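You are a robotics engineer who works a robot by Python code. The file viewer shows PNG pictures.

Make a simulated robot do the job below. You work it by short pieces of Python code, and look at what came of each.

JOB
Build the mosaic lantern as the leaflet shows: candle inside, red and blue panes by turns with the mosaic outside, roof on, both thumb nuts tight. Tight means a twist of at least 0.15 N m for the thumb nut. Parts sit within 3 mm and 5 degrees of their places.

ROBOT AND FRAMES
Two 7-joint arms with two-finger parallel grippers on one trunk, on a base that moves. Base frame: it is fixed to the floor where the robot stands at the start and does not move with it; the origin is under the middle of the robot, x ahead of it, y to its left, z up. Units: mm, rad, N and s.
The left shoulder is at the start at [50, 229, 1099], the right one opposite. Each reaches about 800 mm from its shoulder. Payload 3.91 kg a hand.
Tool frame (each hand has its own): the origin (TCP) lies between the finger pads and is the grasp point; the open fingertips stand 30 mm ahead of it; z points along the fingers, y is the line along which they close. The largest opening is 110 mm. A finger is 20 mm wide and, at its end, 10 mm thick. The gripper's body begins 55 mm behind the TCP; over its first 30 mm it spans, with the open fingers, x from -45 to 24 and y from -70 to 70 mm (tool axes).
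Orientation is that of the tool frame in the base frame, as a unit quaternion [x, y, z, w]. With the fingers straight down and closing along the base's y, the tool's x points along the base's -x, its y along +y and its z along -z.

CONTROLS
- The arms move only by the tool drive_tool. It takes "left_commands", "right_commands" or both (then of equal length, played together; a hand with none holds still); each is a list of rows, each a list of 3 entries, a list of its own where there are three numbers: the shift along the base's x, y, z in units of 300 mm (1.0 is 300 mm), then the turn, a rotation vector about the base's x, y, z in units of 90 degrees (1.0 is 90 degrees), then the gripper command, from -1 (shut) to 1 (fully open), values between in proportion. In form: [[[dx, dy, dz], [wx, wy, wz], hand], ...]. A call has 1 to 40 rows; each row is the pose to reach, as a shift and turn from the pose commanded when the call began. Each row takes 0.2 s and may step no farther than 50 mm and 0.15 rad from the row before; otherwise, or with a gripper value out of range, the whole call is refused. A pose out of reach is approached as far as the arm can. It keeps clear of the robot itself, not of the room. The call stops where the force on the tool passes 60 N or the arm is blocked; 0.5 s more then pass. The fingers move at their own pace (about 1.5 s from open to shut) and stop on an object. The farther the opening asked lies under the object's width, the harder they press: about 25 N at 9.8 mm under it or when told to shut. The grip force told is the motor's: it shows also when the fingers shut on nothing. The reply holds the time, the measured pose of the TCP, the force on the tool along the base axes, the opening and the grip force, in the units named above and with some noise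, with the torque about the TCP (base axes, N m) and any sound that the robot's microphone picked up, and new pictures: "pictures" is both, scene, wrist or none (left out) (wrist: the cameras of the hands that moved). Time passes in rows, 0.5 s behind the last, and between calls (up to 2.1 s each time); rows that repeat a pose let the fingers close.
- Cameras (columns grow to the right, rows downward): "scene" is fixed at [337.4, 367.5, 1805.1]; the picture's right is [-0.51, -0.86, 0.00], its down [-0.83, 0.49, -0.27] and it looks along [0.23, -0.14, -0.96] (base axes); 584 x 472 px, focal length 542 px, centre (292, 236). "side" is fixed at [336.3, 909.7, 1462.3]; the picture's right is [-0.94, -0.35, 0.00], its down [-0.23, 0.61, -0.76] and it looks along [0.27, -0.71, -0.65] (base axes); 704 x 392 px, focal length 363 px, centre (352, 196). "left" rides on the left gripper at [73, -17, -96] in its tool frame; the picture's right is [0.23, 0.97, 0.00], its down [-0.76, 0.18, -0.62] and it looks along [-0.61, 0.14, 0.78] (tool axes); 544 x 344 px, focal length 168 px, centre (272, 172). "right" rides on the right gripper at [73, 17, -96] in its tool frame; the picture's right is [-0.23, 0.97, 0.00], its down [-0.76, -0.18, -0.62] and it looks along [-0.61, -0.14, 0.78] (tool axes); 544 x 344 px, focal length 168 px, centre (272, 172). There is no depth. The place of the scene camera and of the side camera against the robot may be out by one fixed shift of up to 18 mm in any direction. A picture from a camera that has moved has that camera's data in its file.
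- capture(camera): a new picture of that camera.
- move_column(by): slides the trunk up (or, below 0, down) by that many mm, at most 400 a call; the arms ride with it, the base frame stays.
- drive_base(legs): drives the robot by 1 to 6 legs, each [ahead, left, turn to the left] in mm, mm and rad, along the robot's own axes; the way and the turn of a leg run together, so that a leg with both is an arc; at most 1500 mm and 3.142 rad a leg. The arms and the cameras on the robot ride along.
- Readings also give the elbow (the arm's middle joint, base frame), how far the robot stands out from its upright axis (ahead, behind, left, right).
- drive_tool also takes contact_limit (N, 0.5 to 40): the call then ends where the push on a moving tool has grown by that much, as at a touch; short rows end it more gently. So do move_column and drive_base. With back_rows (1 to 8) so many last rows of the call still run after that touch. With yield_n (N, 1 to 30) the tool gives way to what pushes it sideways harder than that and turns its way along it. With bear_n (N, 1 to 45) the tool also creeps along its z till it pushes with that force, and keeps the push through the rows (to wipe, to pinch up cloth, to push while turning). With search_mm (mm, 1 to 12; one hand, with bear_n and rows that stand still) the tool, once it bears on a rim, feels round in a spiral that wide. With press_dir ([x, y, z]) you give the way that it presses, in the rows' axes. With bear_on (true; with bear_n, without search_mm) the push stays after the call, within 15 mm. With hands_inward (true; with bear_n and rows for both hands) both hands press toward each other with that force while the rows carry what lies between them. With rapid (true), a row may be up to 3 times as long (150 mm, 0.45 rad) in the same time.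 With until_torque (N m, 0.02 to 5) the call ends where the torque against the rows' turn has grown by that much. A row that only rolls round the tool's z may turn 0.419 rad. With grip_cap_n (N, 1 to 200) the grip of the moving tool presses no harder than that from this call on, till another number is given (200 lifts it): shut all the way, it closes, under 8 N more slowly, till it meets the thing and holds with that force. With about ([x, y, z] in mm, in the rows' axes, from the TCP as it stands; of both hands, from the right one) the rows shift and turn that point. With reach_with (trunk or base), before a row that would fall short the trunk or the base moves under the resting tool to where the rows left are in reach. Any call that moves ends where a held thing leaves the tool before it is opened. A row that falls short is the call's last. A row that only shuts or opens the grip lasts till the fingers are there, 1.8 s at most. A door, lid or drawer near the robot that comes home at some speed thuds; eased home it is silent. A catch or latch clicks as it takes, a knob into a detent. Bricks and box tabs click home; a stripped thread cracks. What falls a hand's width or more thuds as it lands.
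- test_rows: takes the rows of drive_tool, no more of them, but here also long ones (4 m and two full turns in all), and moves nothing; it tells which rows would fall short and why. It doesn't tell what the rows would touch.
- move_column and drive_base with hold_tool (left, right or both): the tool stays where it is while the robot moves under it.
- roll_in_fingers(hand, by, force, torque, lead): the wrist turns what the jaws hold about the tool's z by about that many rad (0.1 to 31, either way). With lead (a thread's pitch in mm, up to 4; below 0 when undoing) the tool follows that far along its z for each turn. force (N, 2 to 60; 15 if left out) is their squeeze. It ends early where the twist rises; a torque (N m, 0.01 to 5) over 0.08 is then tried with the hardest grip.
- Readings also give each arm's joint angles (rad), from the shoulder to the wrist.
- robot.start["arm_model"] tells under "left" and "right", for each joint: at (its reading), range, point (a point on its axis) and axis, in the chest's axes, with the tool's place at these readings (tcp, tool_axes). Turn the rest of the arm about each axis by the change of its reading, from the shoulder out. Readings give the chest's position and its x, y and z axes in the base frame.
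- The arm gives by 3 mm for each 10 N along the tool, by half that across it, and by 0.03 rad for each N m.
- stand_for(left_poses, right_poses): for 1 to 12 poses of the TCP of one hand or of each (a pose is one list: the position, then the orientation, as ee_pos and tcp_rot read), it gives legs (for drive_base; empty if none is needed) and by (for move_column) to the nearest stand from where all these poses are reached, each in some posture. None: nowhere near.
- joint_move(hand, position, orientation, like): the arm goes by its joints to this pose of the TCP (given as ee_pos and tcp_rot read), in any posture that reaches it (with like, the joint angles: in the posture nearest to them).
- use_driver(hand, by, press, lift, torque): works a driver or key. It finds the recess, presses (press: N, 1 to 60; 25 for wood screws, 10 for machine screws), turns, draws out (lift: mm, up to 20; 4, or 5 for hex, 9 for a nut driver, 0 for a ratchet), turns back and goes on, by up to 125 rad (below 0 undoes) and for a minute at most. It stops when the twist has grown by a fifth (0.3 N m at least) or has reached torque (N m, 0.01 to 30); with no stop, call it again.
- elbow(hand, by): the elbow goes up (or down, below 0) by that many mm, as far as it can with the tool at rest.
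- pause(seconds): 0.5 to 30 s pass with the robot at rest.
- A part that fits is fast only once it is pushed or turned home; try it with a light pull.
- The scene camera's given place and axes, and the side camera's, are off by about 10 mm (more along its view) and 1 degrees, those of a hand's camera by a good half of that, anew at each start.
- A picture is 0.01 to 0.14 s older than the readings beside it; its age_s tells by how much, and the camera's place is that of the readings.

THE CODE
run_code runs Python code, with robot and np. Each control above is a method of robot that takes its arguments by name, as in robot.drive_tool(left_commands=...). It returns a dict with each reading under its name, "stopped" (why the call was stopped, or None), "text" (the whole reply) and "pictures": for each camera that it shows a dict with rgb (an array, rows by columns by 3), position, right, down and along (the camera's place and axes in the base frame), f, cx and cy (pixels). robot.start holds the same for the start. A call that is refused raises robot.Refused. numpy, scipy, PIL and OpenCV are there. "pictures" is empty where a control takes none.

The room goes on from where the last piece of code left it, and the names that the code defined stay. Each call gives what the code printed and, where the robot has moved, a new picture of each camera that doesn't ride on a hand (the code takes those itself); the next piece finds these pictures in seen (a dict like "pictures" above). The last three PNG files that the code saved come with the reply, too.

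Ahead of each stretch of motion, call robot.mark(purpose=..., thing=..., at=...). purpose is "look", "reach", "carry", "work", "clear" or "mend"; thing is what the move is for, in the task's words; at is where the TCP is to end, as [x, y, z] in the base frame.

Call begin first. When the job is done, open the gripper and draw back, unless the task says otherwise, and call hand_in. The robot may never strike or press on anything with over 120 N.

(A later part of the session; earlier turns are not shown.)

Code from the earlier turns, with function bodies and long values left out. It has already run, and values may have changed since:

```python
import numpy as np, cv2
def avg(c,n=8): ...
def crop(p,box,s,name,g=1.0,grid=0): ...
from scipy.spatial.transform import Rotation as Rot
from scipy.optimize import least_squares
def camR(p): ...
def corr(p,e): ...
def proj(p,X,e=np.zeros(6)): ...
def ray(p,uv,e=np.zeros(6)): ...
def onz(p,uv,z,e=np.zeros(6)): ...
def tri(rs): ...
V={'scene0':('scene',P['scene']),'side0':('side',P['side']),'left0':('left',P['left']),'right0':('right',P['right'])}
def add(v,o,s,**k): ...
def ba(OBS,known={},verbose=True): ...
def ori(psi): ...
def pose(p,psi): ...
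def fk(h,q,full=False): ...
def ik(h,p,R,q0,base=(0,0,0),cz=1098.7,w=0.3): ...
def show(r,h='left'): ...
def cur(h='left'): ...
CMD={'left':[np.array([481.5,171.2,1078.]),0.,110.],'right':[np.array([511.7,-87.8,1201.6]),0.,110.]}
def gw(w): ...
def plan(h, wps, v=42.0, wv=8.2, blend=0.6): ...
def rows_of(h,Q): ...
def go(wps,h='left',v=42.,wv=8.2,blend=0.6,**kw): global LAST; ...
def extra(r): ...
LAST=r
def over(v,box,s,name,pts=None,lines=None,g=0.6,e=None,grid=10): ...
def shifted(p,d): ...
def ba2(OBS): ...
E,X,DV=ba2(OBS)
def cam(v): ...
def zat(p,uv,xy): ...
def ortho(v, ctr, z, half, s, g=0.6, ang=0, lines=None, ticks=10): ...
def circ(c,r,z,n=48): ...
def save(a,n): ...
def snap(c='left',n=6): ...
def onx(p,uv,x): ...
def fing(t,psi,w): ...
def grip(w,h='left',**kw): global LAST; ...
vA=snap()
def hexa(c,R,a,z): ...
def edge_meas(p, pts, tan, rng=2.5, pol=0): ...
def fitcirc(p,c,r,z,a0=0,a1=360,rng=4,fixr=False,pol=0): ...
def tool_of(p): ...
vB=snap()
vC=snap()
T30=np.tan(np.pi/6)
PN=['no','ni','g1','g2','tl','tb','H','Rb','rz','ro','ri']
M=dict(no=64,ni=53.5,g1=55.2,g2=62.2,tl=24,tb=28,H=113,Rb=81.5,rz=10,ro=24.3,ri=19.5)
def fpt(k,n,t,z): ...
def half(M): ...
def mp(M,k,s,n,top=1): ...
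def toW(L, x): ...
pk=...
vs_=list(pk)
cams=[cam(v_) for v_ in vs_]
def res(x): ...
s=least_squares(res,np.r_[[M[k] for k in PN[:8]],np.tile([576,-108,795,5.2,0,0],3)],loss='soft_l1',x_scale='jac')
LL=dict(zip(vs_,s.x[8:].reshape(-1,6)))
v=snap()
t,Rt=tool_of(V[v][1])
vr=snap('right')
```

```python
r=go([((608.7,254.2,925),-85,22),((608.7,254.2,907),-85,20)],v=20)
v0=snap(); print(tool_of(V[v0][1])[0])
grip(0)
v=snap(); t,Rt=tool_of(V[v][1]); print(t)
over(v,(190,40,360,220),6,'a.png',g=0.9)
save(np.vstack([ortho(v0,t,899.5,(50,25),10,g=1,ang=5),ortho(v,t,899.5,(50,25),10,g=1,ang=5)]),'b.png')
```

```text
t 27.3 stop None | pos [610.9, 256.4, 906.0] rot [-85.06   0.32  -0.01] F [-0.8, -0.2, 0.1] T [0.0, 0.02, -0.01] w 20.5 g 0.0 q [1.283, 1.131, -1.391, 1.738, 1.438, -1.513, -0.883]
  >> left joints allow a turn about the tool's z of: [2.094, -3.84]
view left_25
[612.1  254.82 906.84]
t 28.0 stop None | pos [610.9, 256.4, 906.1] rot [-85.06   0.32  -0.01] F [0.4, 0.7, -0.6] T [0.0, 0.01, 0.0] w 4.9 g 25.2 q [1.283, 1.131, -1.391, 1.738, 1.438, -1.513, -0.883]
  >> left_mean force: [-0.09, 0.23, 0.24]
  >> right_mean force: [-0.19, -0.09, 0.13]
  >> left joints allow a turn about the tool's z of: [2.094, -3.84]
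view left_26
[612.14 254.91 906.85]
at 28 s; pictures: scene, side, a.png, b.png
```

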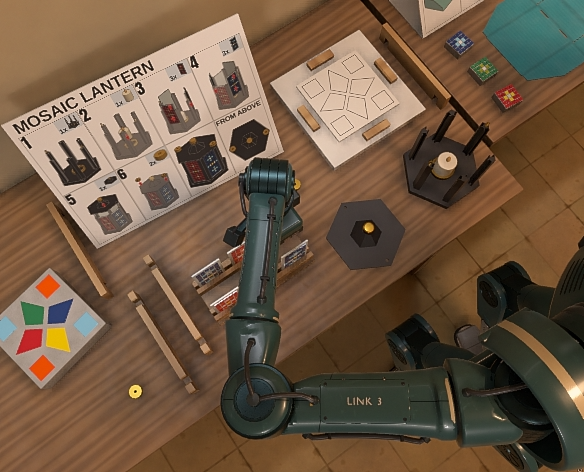

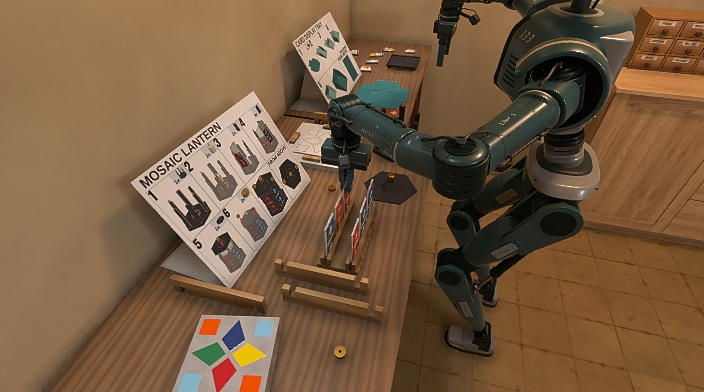

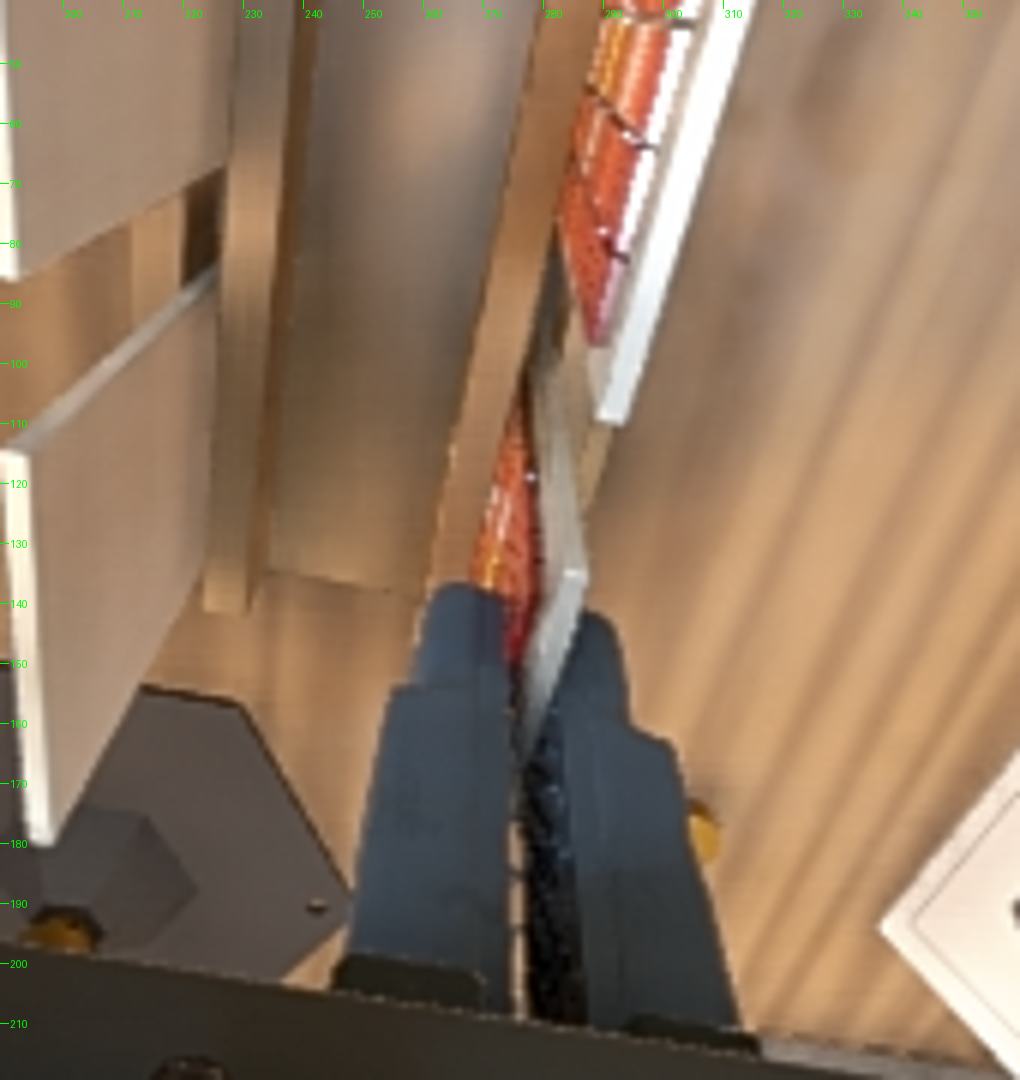

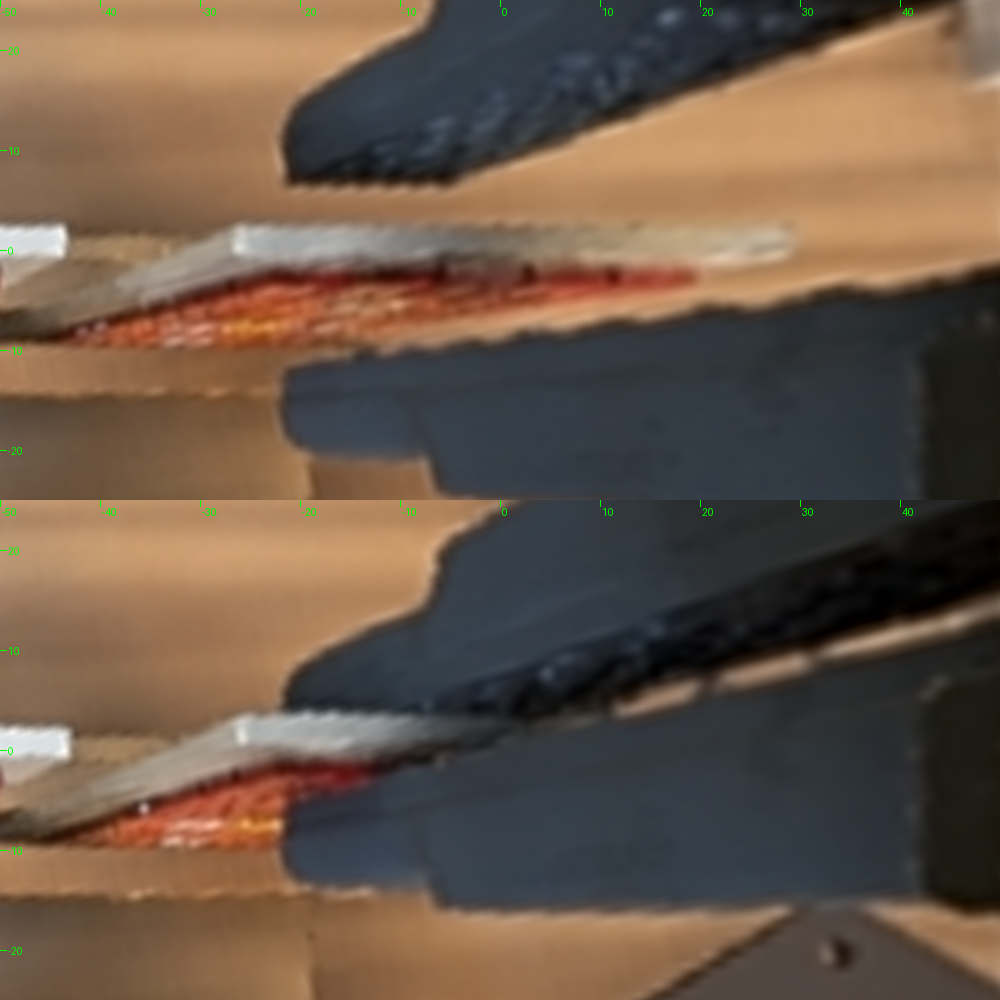

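```python
LCc=np.array([575.5,-107.7,797.5,5.12,0,0])
def slot_cmd(k,psi,off=(-1,2.2)):
    c=toW(LCc,fpt(k,58,0,0)); return (c-ori(psi).apply([off[0],off[1],0]))[:2]-[2.3,-0.7]
xy=slot_cmd(3,-85); print(xy)
robot.mark(purpose='carry',thing='red pane',at=[xy[0],xy[1],915])
r=go([((608.7,254.2,960),-85,0),((608.7,254.2,1030),-85,0),((570,120,1062),-85,0),((*xy,1062),-85,0),((*xy,1036),-85,0)],v=38)
v=snap(); t,Rt=tool_of(V[v][1]); print(t)
def postpoly(M,k,z):
    h=half(M); o=['oc','ot','g2l','g2b','g1b','g1l','it','ic']
    return np.array([fpt(k,h[n][0],h[n][1],z) for n in o]+[fpt(k+1,h[n][0],-h[n][1],z) for n in o[-2::-1]])
def lant_lines(L):
    return [toW(L,postpoly(M,k,M['H'])) for k in range(6)]+[toW(L,np.array([mp(M,k,1,'B') for k in range(7)]))]
over(v,(210,30,390,170),7,'a.png',lines=lant_lines(LCc),g=0.6)
vr=snap('right'); crop(V[vr][1],(370,10,544,150),6,'c.png',0.6,10)
```

```text
[ 513.15 -111.37]
t 31.7 stop None | pos [512.6, -109.9, 1036.8] rot [-85.06   0.32  -0.01] F [-0.1, 0.3, -1.0] T [0.04, -0.03, -0.03] w 4.9 g 24.9 q [1.637, 0.23, -1.426, 1.855, 1.682, -1.707, 0.154]
  >> left joints allow a turn about the tool's z of: [3.142, -3.491]
view left_27
[ 515.   -109.87 1037.55]
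view right_28
at 32 s; pictures: scene, side, a.png, c.png
```

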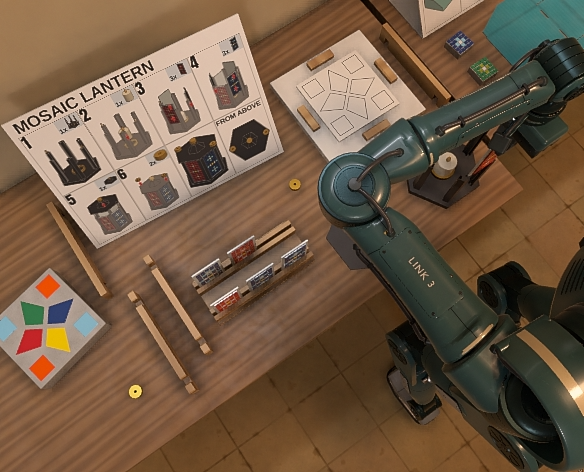

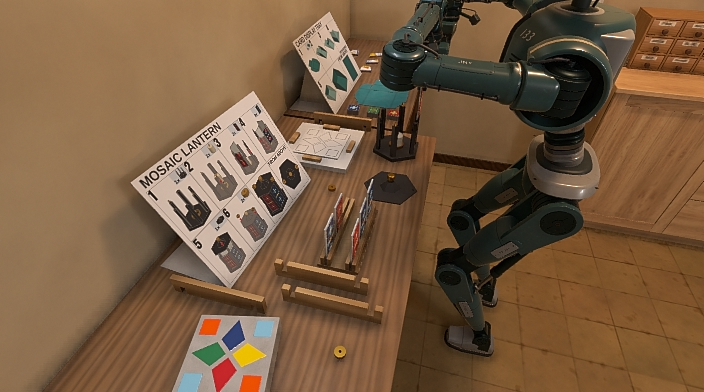

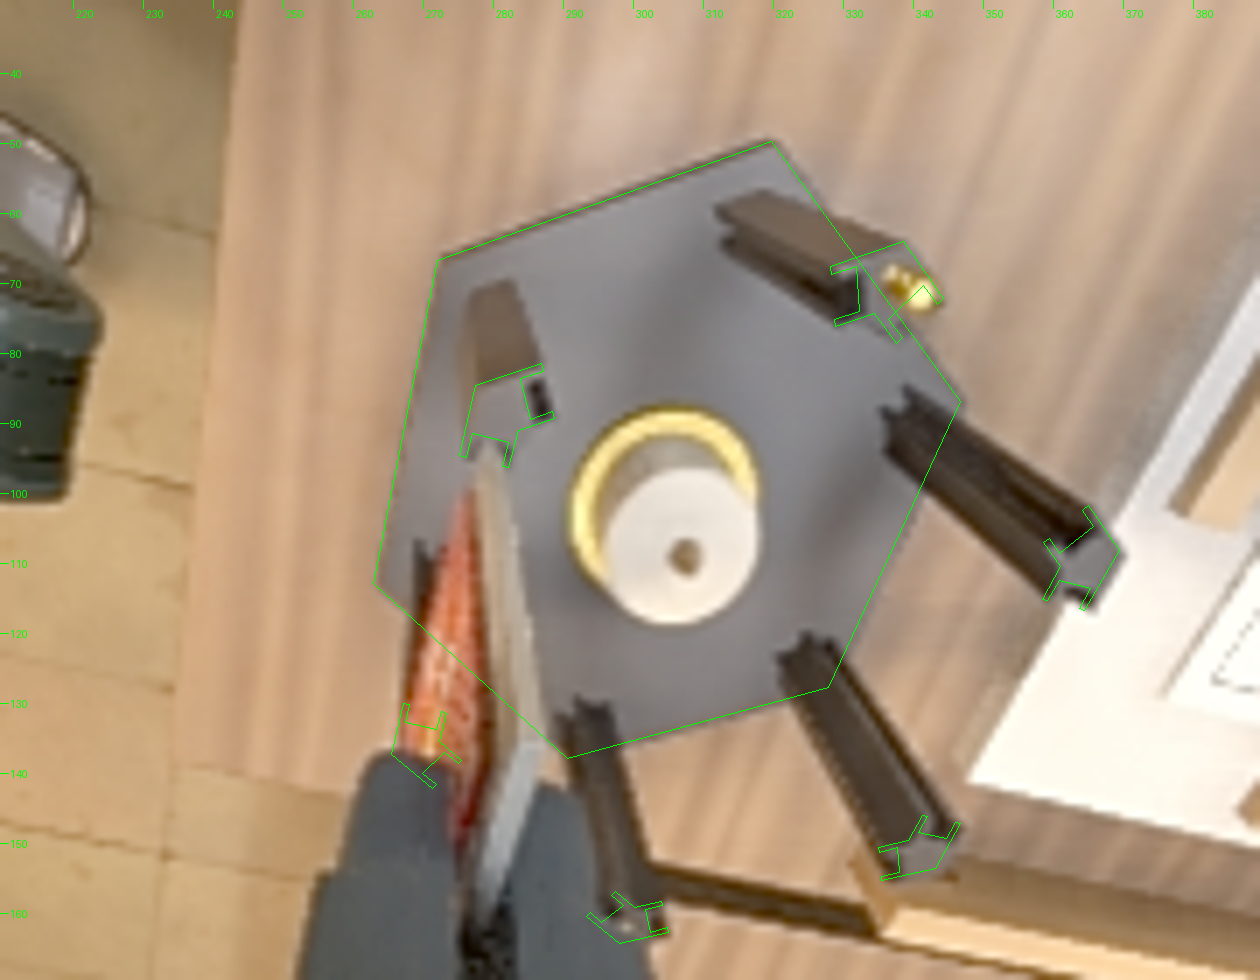

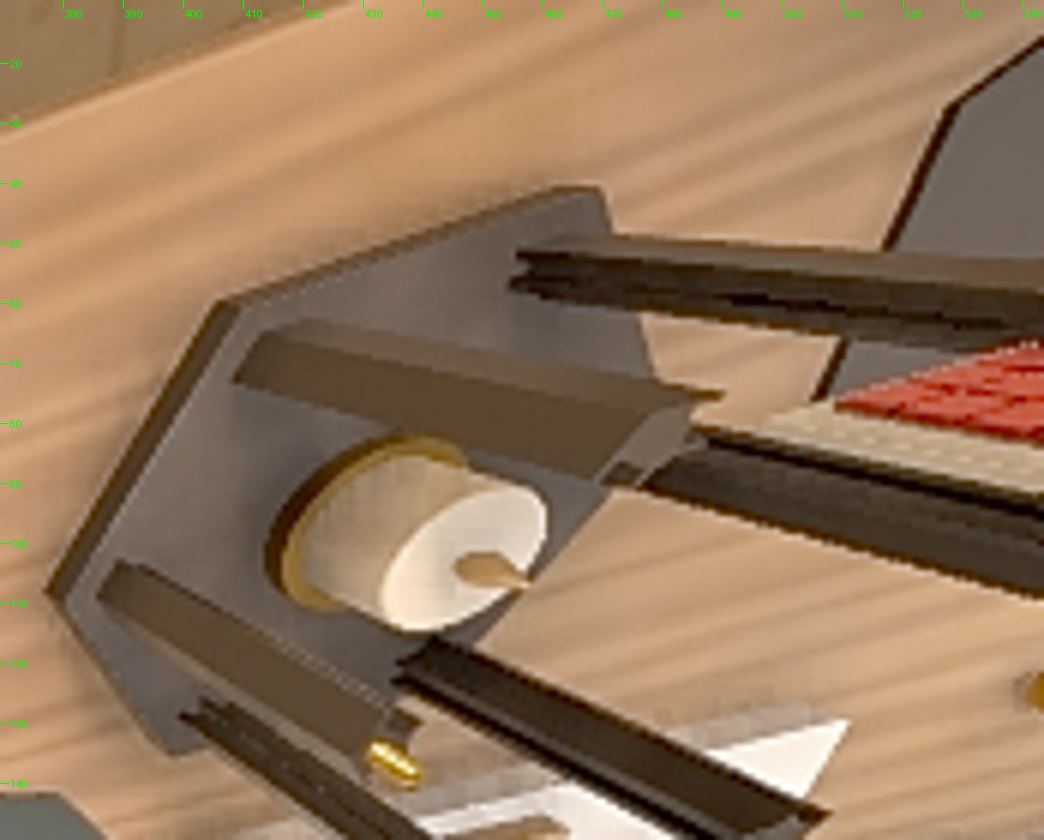

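```python
from matplotlib.path import Path as MPath
```

```text
Traceback (most recent call last):
  File "code30", line 2, in <module>
    from matplotlib.path import Path as MPath
ModuleNotFoundError: No module named 'matplotlib'
at 32 s; pictures: none, as the robot has not moved
```

```python
PLACED=[]
def seg(a,b,step=2.0,m=0.8):
    a=np.array(a,float);b=np.array(b,float);l=np.linalg.norm(b-a); d=(b-a)/l
    if l<2*m: return np.zeros((0,6))
    s=np.linspace(m,l-m,max(1,int((l-2*m)/step)+1)); return np.c_[a+s[:,None]*d,np.tile(d,(len(s),1))]
def lant_samples():
    S=[];H=M['H']
    for k in range(6):
        S.append(seg(mp(M,k,-1,'B'),mp(M,k,1,'B'),4,3))
        q=postpoly(M,k,H)
        for i in (0,3,6,7,10,13): S.append(seg(q[i],q[i+1],1.2,1.2))
        q0=postpoly(M,k,0)
        for i in (0,6,7,13): S.append(seg(q0[i],q0[i+1],2,1.5))
        for i in (0,1,6,8,13): S.append(seg(q0[i],q[i],6,5))
    a=np.linspace(0,2*np.pi,40,endpoint=False); S.append(np.c_[24.3*np.cos(a),24.3*np.sin(a),0*a+8.5,-np.sin(a),np.cos(a),0*a])
    return np.vstack(S)
LS=lant_samples()
def visible(pts,c):
    W=[]
    for k in range(6):
        q=postpoly(M,k,0)[:,:2]; W+=[(q[i],q[i+1],M['H']) for i in range(len(q)-1)]
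    for k in PLACED: W.append((fpt(k,58,-28,0)[:2],fpt(k,58,28,0)[:2],110)); W.append((fpt(k,62,-23,0)[:2],fpt(k,62,23,0)[:2],105))
    q=circ((0,0),20.5,0,16)[:,:2]; W+=[(q[i],q[i+1],42) for i in range(16)]
    vis=np.ones(len(pts),bool); d=c-pts
    for a,b,h in W:
        e=b-a; den=d[:,0]*e[1]-d[:,1]*e[0]+1e-12; w=a-pts[:,:2]
        t=(w[:,0]*e[1]-w[:,1]*e[0])/den; u=(w[:,0]*d[:,1]-w[:,1]*d[:,0])/den; z=pts[:,2]+t*d[:,2]
        vis&=~((t>1e-3)&(t<1)&(u>=0)&(u<=1)&(z<h))
    return vis
def box(x,y,z): return np.array([[a,b,c] for a in x for b in y for c in z],float)
def handmask(v,extra=[]):
    p=cam(v); m=np.zeros(p['rgb'].shape[:2],np.uint8)
    if V[v][0]=='left':
        cv2.fillPoly(m,[np.array([(10,344),(95,250),(80,220),(105,180),(137,176),(140,185),(412,222),(450,278),(530,344)])],1)
        t,R=tool_of(V[v][1]); w=V[v][1].get('w',5)
        for B in [box((-12,12),(s*w/2,s*(w/2+12)),(8,31)) for s in (-1,1)]+[box((-13,13),(s*w/2,s*(w/2+19)),(-55,12)) for s in (-1,1)]+extra:
            cv2.fillConvexPoly(m,cv2.convexHull(proj(p,t+(B+[0,1,0])@R.T).astype(np.int32)),1)
    return cv2.dilate(m,np.ones((5,5),np.uint8))
PBOX=[box((-29,29),(-4.5,4.5),(5,119))]
def fitl(v,L0,mask=None,rngs=(3,2,1.3,1.3),zs=1.0,ts=0.002,S=None):
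    p=cam(v); L=np.array(L0,float); mask=handmask(v,PBOX) if mask is None else mask; S0=LS if S is None else S
    for g in rngs:
        R=Rot.from_rotvec([L[4],L[5],0])*Rot.from_euler('z',L[3],degrees=True)
        Sv=S0[visible(S0[:,:3],R.inv().apply(p['position']-L[:3]))] if S is None else S0
        uv,n,w=edge_meas(p,toW(L,Sv[:,:3]),R.apply(Sv[:,3:]),g)
        ui=np.clip(uv.astype(int),0,np.array(mask.shape[::-1])-1); k=(w>0.035)&(mask[ui[:,1],ui[:,0]]==0)
        s=least_squares(lambda L:np.r_[((proj(p,toW(L,Sv[k,:3]))-uv[k])*n[k]).sum(1)/0.3,(L[2]-L0[2])/zs,L[4:]/ts],L,loss='cauchy',f_scale=1.5,x_scale=[1,1,1,1,.01,.01]); L=s.x
    print(v,'L',L[:4],'tilt',np.degrees(L[4:]),'n',k.sum(),'med px',round(0.3*float(np.median(np.abs(s.fun))),2)); return L
def toL(L,x): return (Rot.from_rotvec([L[4],L[5],0])*Rot.from_euler('z',L[3],degrees=True)).inv().apply(np.array(x)-L[:3])
def toF(L,k,x): return Rot.from_euler('z',-60*k,degrees=True).apply(toL(L,x))
def rayF(v,L,k,uv):
    c,d=ray(cam(v),uv); a=toF(L,k,c); return a,toF(L,k,c+d)-a
L=fitl(v,LCc); LR0=fitl('right_24',[572,-108.6,795,5.1,0,0],zs=3,ts=0.005)
mR=np.zeros((344,544),np.uint8); mR[50:95,490:]=1
LR=fitl(vr,LR0,mR,zs=3,ts=0.005)
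print('tool in face frame',toF(L,3,t))
c,d=rayF(v,L,3,(283.3,135.9)); print('top near',[c+d*(z-c[2])/d[2] for z in (231,233,235)])
c,d=rayF(v,L,3,(279.6,93.4)); print('bottom near',[c+d*(z-c[2])/d[2] for z in (121,123,125)])
c,d=rayF(vr,LR,3,(495.8,79.7)); print('bottom far',[c+d*(z-c[2])/d[2] for z in (119,121,123,125)])
over(vr,(460,55,544,105),14,'a.png',lines=lant_lines(LR),g=0.6)
over(v,(255,75,305,145),14,'b.png',lines=lant_lines(L),g=0.7)
```

```text
left_27 L [ 576.48 -107.62  799.76    5.13] tilt [ 0.01 -0.32] n 415 med px 0.19
right_24 L [ 573.21 -107.96  797.34    5.14] tilt [-0.08  0.13] n 504 med px 0.19
right_28 L [ 573.   -108.19  797.64    5.18] tilt [-0.08  0.12] n 480 med px 0.18
tool in face frame [ 60.13  -3.18 238.13]
top near [array([ 60.02, -28.54, 231.  ]), array([ 60.37, -29.46, 233.  ]), array([ 60.72, -30.39, 235.  ])]
bottom near [array([ 59.67, -29.87, 121.  ]), array([ 59.85, -30.31, 123.  ]), array([ 60.02, -30.75, 125.  ])]
bottom far [array([ 59.82,  25.04, 119.  ]), array([ 60.91,  27.19, 121.  ]), array([ 62.  ,  29.34, 123.  ]), array([ 63.09,  31.49, 125.  ])]
at 32 s; pictures: a.png, b.png
```

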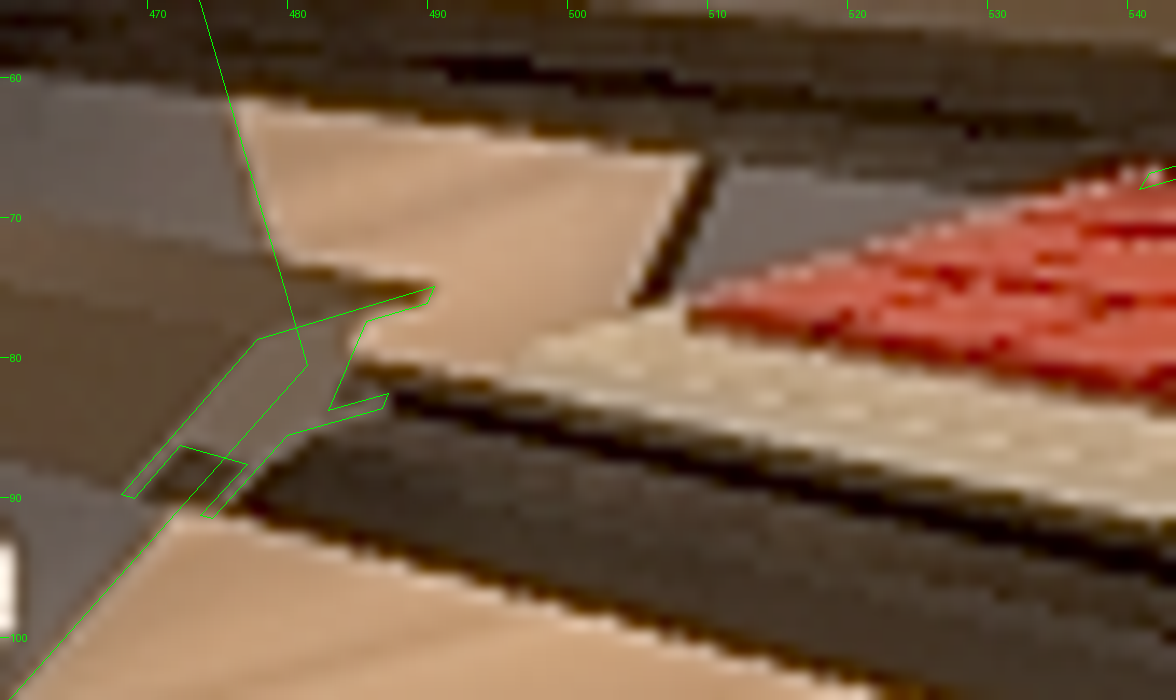

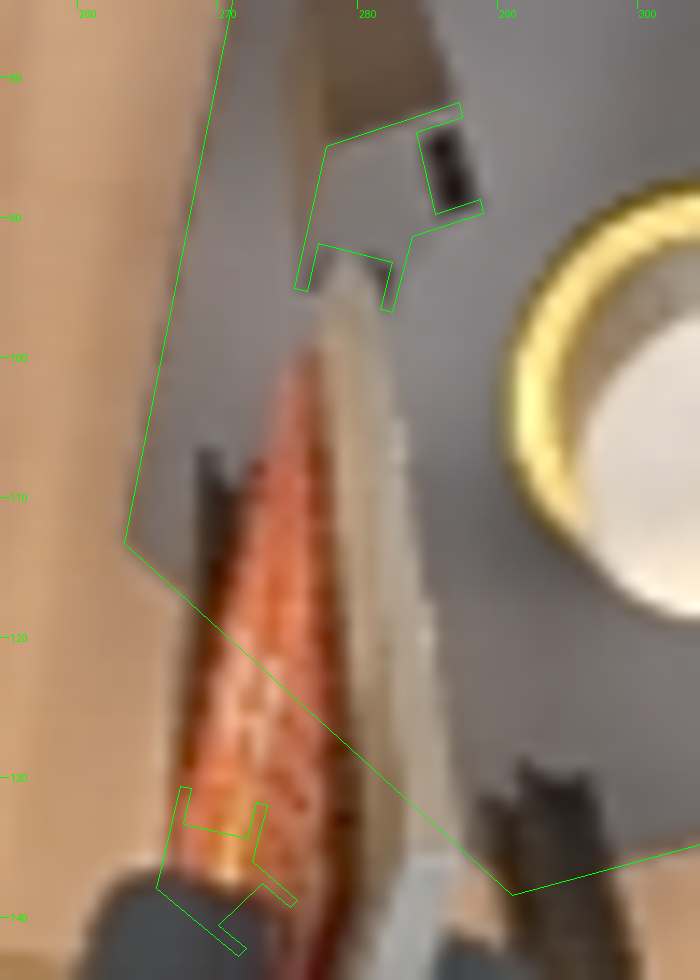

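```python
def tool_pt(v,uv,z):
    t,R=tool_of(V[v][1]); c,d=ray(cam(v),uv); c=R.T@(c-t); d=R.T@d; return c+d*(z-c[2])/d[2]
print(tool_pt(v,(280.7,93.3),118.5),tool_pt(v,(285.9,136.1),7))
PB=tool_pt(v,(280.7,93.3),118.5)-[27.5,0,0]
LCc=np.array([576.2,-107.7,798.7,5.13,0,0])
def status(k,name='a.png'):
    global v,L
    v=snap(); t,R=tool_of(V[v][1]); L=fitl(v,LCc)
    b=toF(L,k,t+R@PB); ax=toF(L,k,t+R@(PB+[27.5,0,0])); top=toF(L,k,t+R@(PB-[0,0,111]))
    print('cam tcp',t,'bottom centre n,t,z',b,'near',ax,'top',top)
    pl=[t+R@(PB+[27.5,-1.5,0]),t+R@(PB+[27.5,1.5,0])]
    a=over(v,(255,75,305,145),12,name,lines=lant_lines(L)+[pl],g=0.7); c=over(v,(170,20,380,188),5,name,lines=lant_lines(L),g=0.6); save(np.hstack([a,c]),name)
    d=Rot.from_euler('z',60*k+L[3],degrees=True).apply([58-b[0],-b[1],0]); print('need',d); return d,b
d,b=status(3)
r=go([(CMD['left'][0]+d+[0,0,-4],-85,0)],v=4)
d,b=status(3)
```

```text
[ 26.75   2.67 118.5 ] [25.68  1.82  7.  ]
view left_29
left_29 L [ 576.51 -107.64  799.78    5.14] tilt [-0.   -0.34] n 413 med px 0.19
cam tcp [ 515.   -109.87 1037.55] bottom centre n,t,z [ 58.37  -2.48 119.62] near [ 58.27 -29.98 119.63] top [ 57.45  -2.41 230.61]
need [ 0.59 -2.44  0.  ]
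t 32.6 stop None | pos [515.7, -112.7, 1032.9] rot [-85.06   0.32  -0.01] F [0.1, -0.8, -1.7] T [-0.01, -0.01, -0.02] w 4.9 g 25.0 q [1.632, 0.218, -1.433, 1.84, 1.672, -1.702, 0.148]
  >> left joints allow a turn about the tool's z of: [3.142, -2.793]
view left_30
left_30 L [ 575.97 -109.49  796.78    5.14] tilt [-0.05 -0.26] n 437 med px 0.18
cam tcp [ 517.01 -114.41 1030.96] bottom centre n,t,z [ 56.3    0.54 115.92] near [ 56.18 -26.96 115.96] top [ 55.51   0.67 226.92]
need [-1.74  0.38  0.  ]
at 33 s; pictures: scene, side, a.png
```

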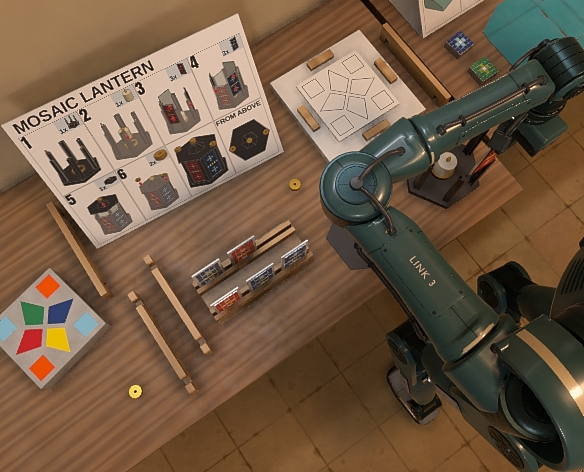

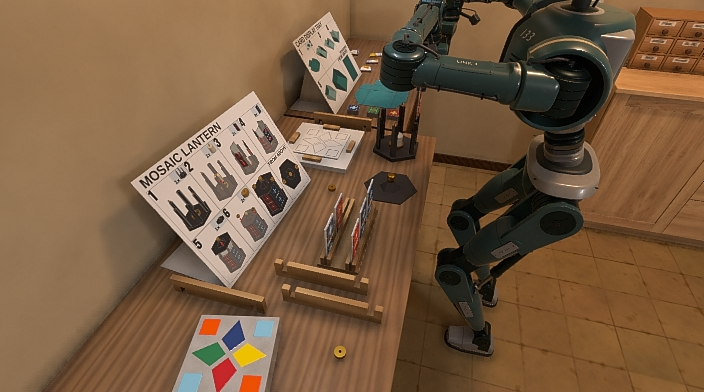

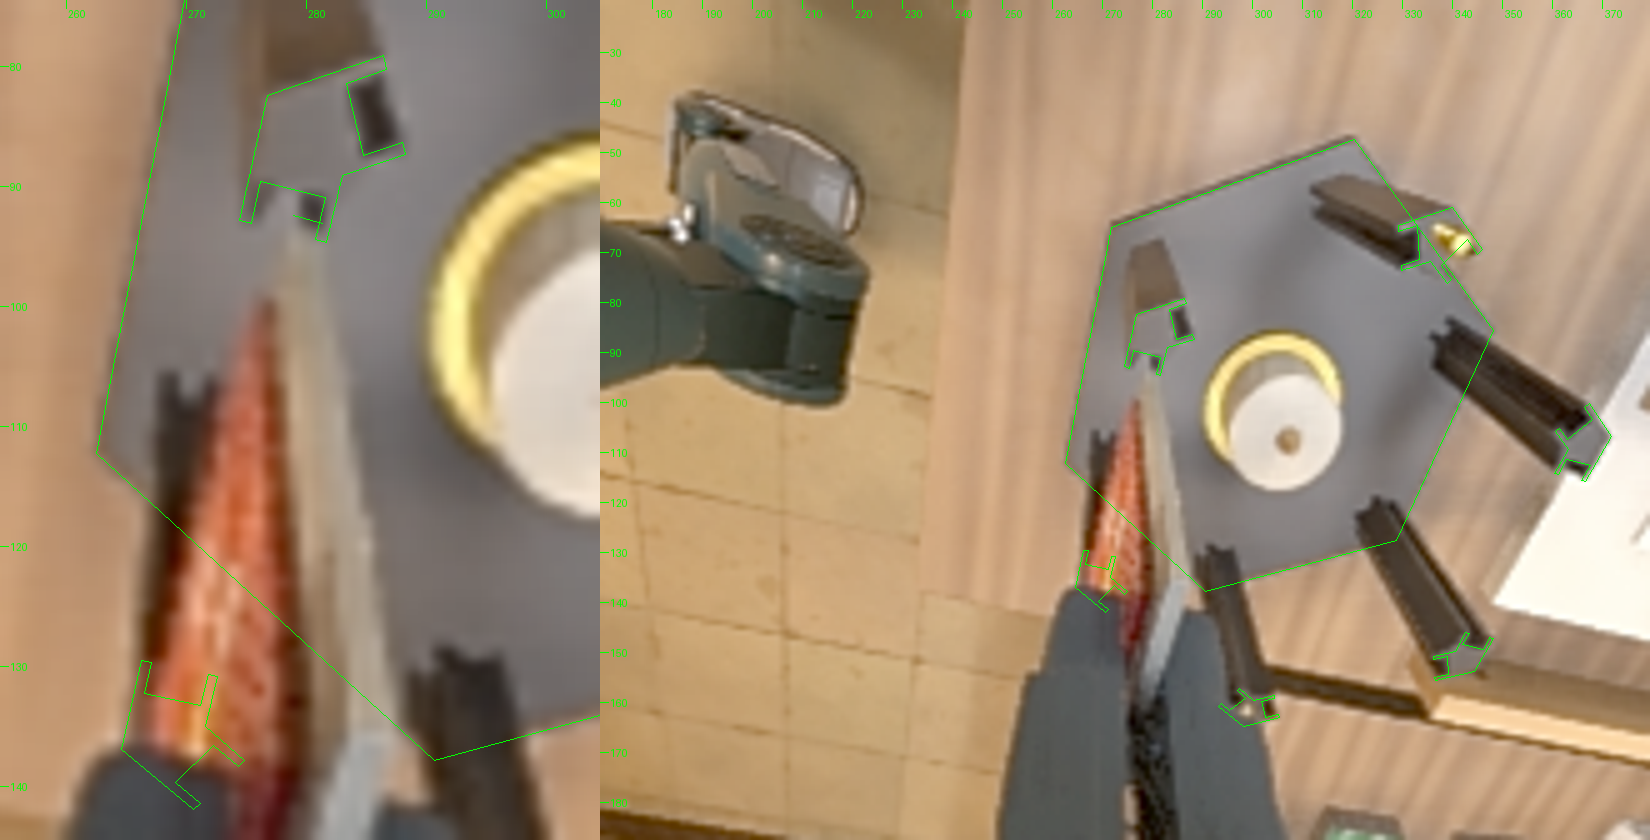

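```python
vr=snap('right',16); LR=fitl(vr,LR0,mR,zs=3,ts=0.005)
t,R=tool_of(V[v][1])
def pane_lines(c0): # in face frame centre n,t,z
    return [np.array([fpt(3,c0[0]+a,c0[1]+b,c0[2]+z) for a,b,z in [(1.5,27.5,40),(1.5,27.5,0),(1.5,-27.5,0),(1.5,27.5,0),(-1.5,27.5,0),(-1.5,27.5,40)]])]
a=over(vr,(470,60,530,100),14,'a.png',lines=[toW(LR,x) for x in pane_lines((57.0,1.2,116))],g=0.8); b=over(vr,(470,60,530,100),14,'a.png',g=0.8); save(np.vstack([a,b]),'a.png')
v2=snap('left',30)
im=V[v2][1]['rgb'].astype(float); sub=im[80:145,262:298]; 
ch=np.clip((sub[...,0]-sub[...,2])*6+60,0,255); lum=np.clip((sub.mean(2)-60)*3,0,255)
save(np.hstack([cv2.resize(x.astype(np.uint8),None,fx=14,fy=14,interpolation=cv2.INTER_CUBIC) for x in (ch,lum)]),'b.png')
```

```text
view right_31
right_31 L [ 572.98 -108.24  797.68    5.19] tilt [-0.08  0.1 ] n 475 med px 0.17
view left_32
at 33 s; pictures: a.png, b.png
```

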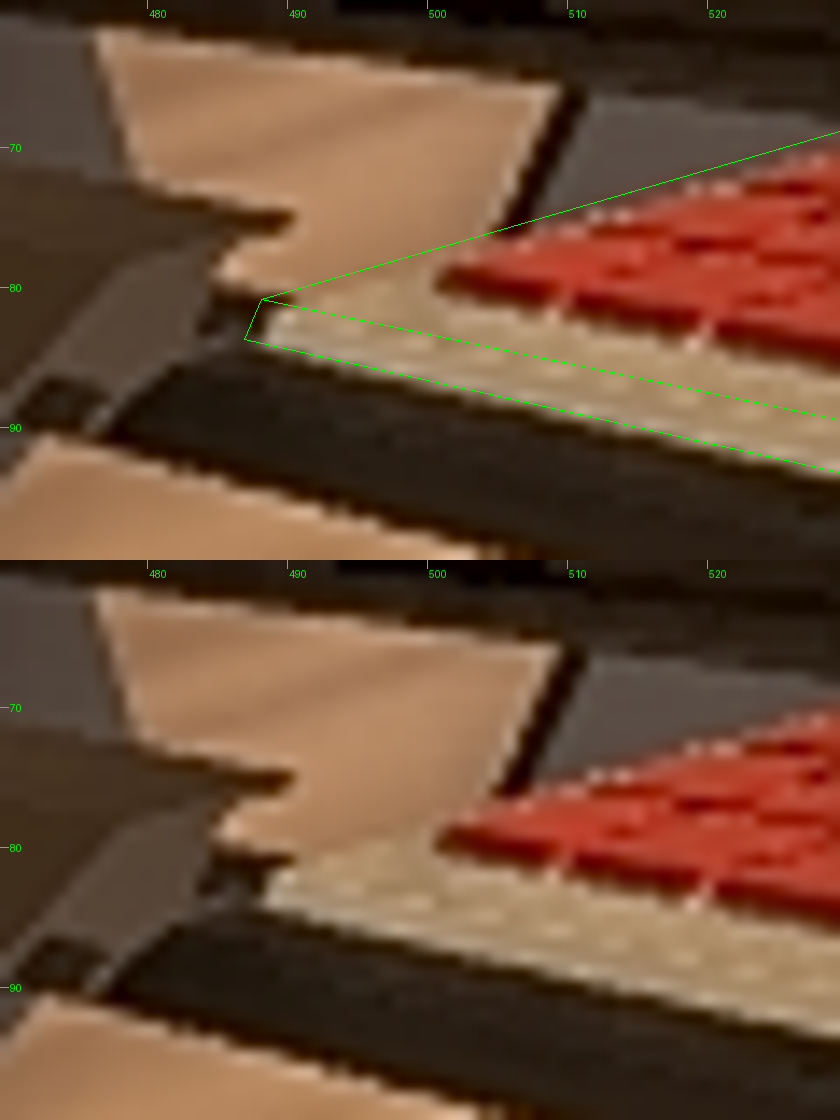

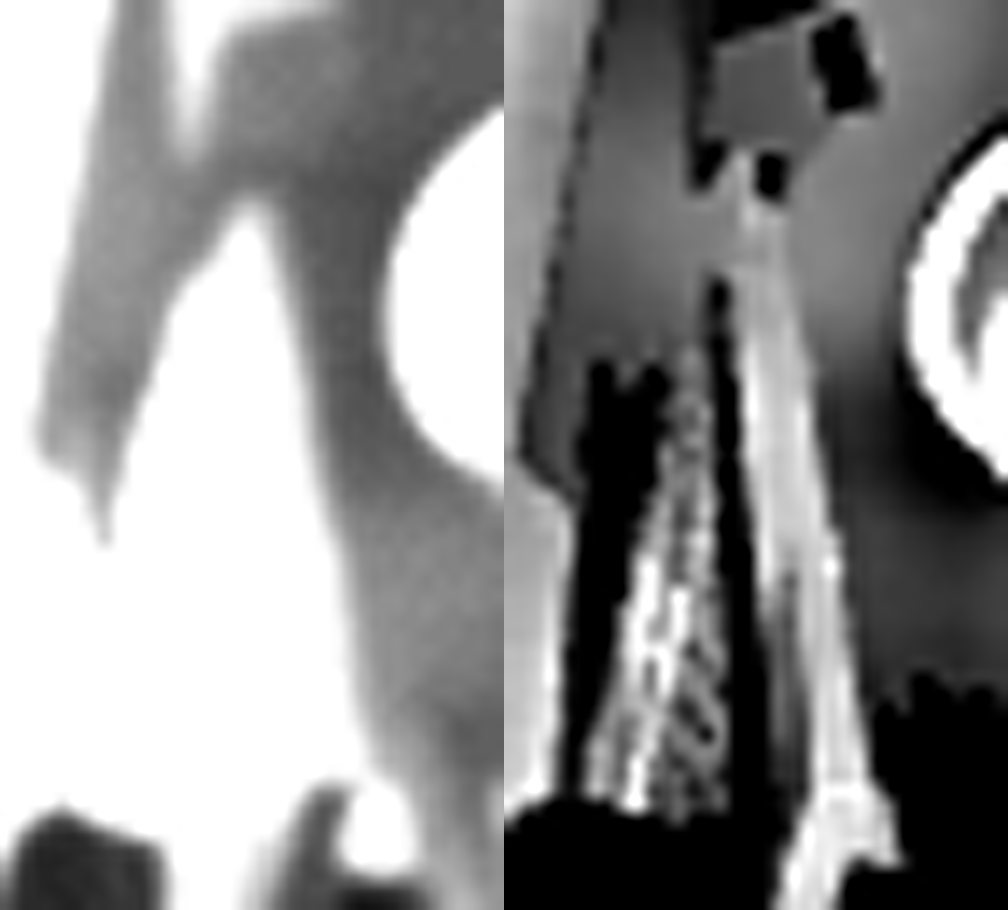

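```python
PB=np.array([-1.7,2.1,118.0])
p0=CMD['left'][0]+[-1.0,1.2,0]
r=go([(p0+[0,0,-1.5],-85,0),(p0+[0,0,-20],-85,0)],v=3,contact_limit=3)
d,b=status(3)
```

```text
t 34.2 stop stopped in row 5 (left hand): the force on the tool changed by as much as was asked; the commanded pose now lies on the row's line, as far along as the tool got | pos [513.5, -111.2, 1027.8] rot [-85.06   0.24  -0.09] F [0.6, 0.8, -0.1] T [0.0, 0.01, 0.01] w 4.9 g 25.0 q [1.62, 0.225, -1.44, 1.854, 1.66, -1.695, 0.154]
  >> left joints allow a turn about the tool's z of: [3.142, -2.793]
  >> stopped in row 5 (left hand): the force on the tool changed by as much as was asked; the commanded pose now lies on the row's line, as far along as the tool got
view left_33
left_33 L [ 575.84 -106.83  798.44    5.09] tilt [ 0.01 -0.33] n 421 med px 0.18
cam tcp [ 514.87 -111.56 1026.63] bottom centre n,t,z [ 58.57   0.98 110.53] near [ 58.45 -26.52 110.56] top [ 57.79   1.09 221.53]
need [0.48 1.03 0.  ]
at 34 s; pictures: scene, side, a.png
```

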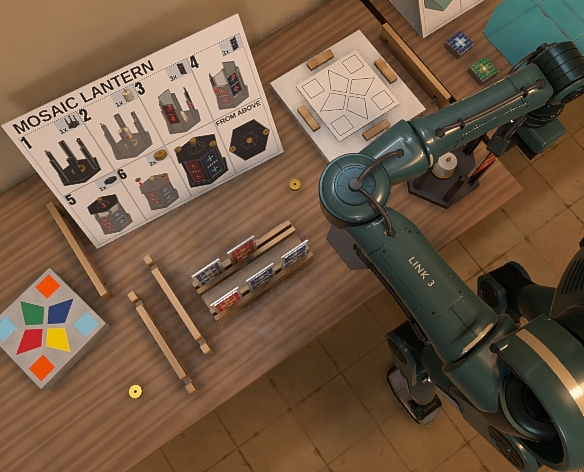

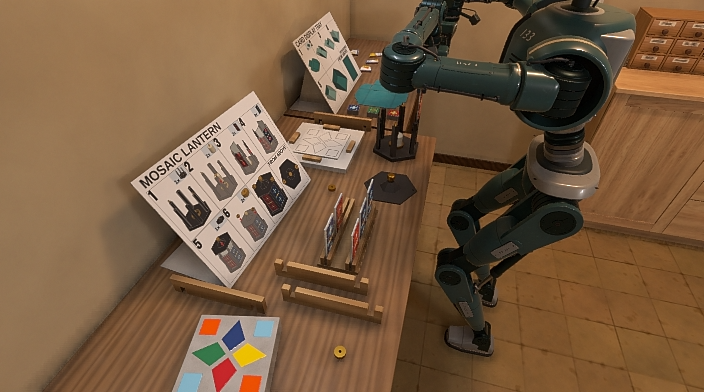

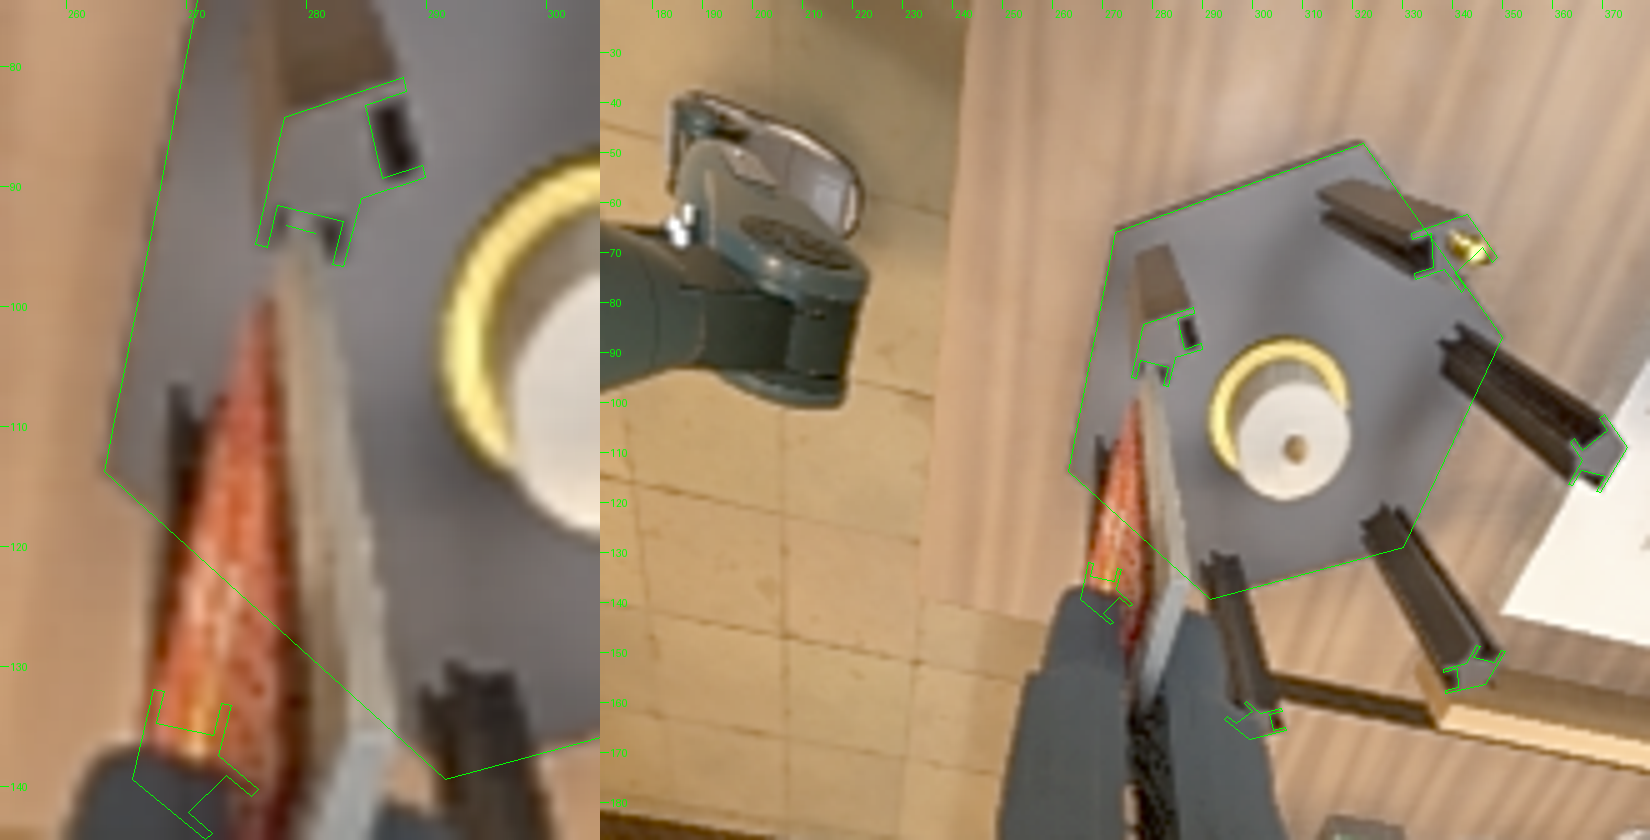

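```python
def go(wps,h='left',v=42.,wv=8.2,blend=0.6,**kw):
    global LAST
    Q=plan(h,wps,v,wv,blend)
    for i in range(0,len(Q),40):
        q=Q[i:i+40]; K=np.vstack([np.r_[CMD[h][0],CMD[h][1],CMD[h][2]],q]); r=robot.drive_tool(**{h+'_commands':rows_of(h,q)},**kw); LAST=r
        CMD[h]=[q[-1,:3].copy(),q[-1,3],q[-1,4]]
        if r['stopped']:
            D=np.vstack([np.linspace(a,b,30) for a,b in zip(K[:-1],K[1:])]); j=np.linalg.norm(D[:,:3]-r[h+'_ee_pos'],axis=1).argmin(); CMD[h]=[D[j,:3].copy(),D[j,3],D[j,4]]; break
    show(r,h); extra(r); print('cmd',CMD[h][0]); return r
def extra(r):
    base=set(robot.start.keys())
    for l in r['text'].split('\n'):
        if l.split(':')[0] not in base and 'joints allow' not in l and l!=r['stopped']: print('  >>',l)
CMD['left'][0]=np.array([p0[0],p0[1],1027.5])
vr=snap('right',16); LR=fitl(vr,LR0,mR,zs=3,ts=0.005)
a=over(vr,(465,60,525,100),14,'a.png',lines=[toW(LR,x) for x in pane_lines((58.5,1.0,111.9))]+lant_lines(LR),g=0.7); b=over(vr,(465,60,525,100),14,'a.png',g=0.7); save(np.vstack([a,b]),'a.png')
```

```text
view right_34
right_34 L [ 572.99 -108.01  797.65    5.19] tilt [-0.08  0.13] n 477 med px 0.19
at 34 s; pictures: a.png
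```

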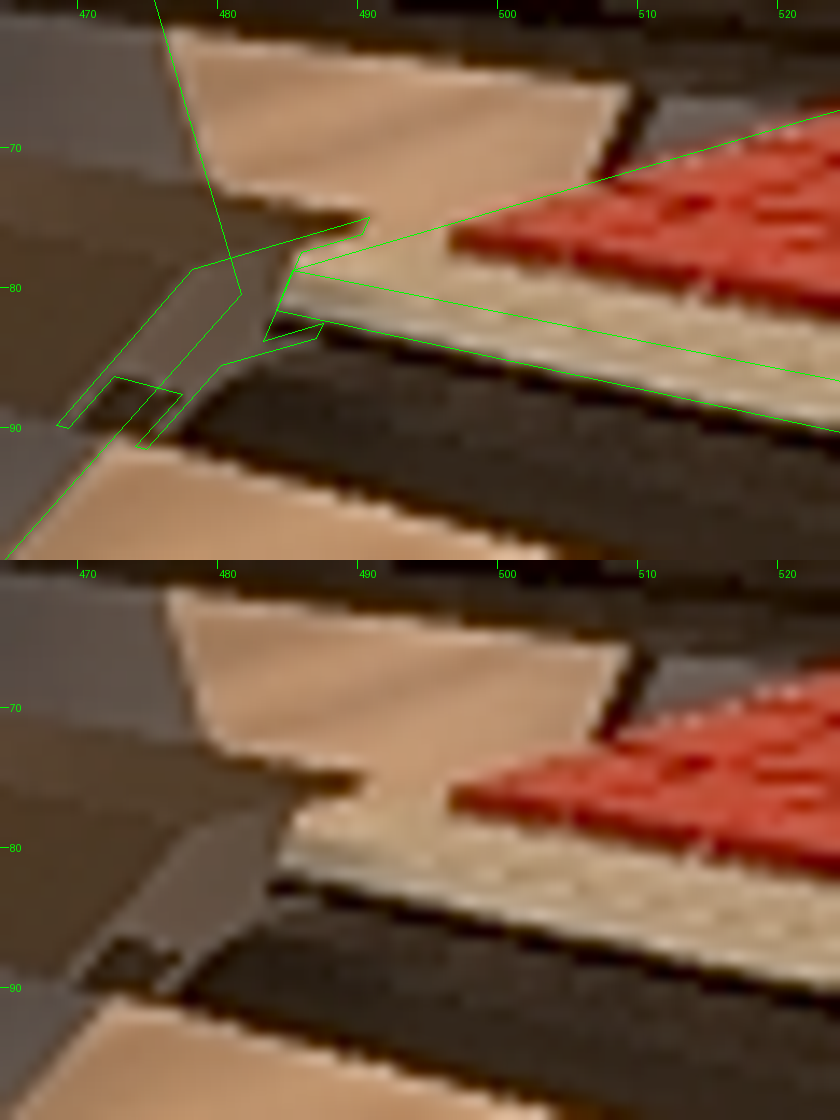

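```python
PB=np.array([-1.7,2.1,117.0])
p0=CMD['left'][0]+[0.3,1.2,0]
r=go([(p0+[0,0,0.2],-85,0),(p0+[0,0,-1],-85,0),(p0+[0,0,-20],-85,0)],v=3,blend=0.3,contact_limit=4)
d,b=status(3)
```

```text
t 35.3 stop stopped in row 3 (left hand): the force on the tool changed by as much as was asked; the commanded pose now lies on the row's line, as far along as the tool got | pos [513.5, -112.2, 1026.9] rot [-85.22   0.16  -0.17] F [0.1, -0.4, 0.3] T [0.0, -0.02, 0.01] w 4.9 g 25.2 q [1.618, 0.229, -1.436, 1.855, 1.658, -1.691, 0.152]
cmd [ 512.92 -111.91 1027.17]
view left_35
left_35 L [ 575.25 -106.81  799.06    5.17] tilt [ 0.06 -0.23] n 414 med px 0.18
cam tcp [ 514.86 -111.24 1027.  ] bottom centre n,t,z [ 58.39   1.   111.18] near [ 58.24 -26.5  111.06] top [ 57.58   0.54 222.17]
need [0.29 1.03 0.  ]
at 35 s; pictures: scene, side, a.png
```

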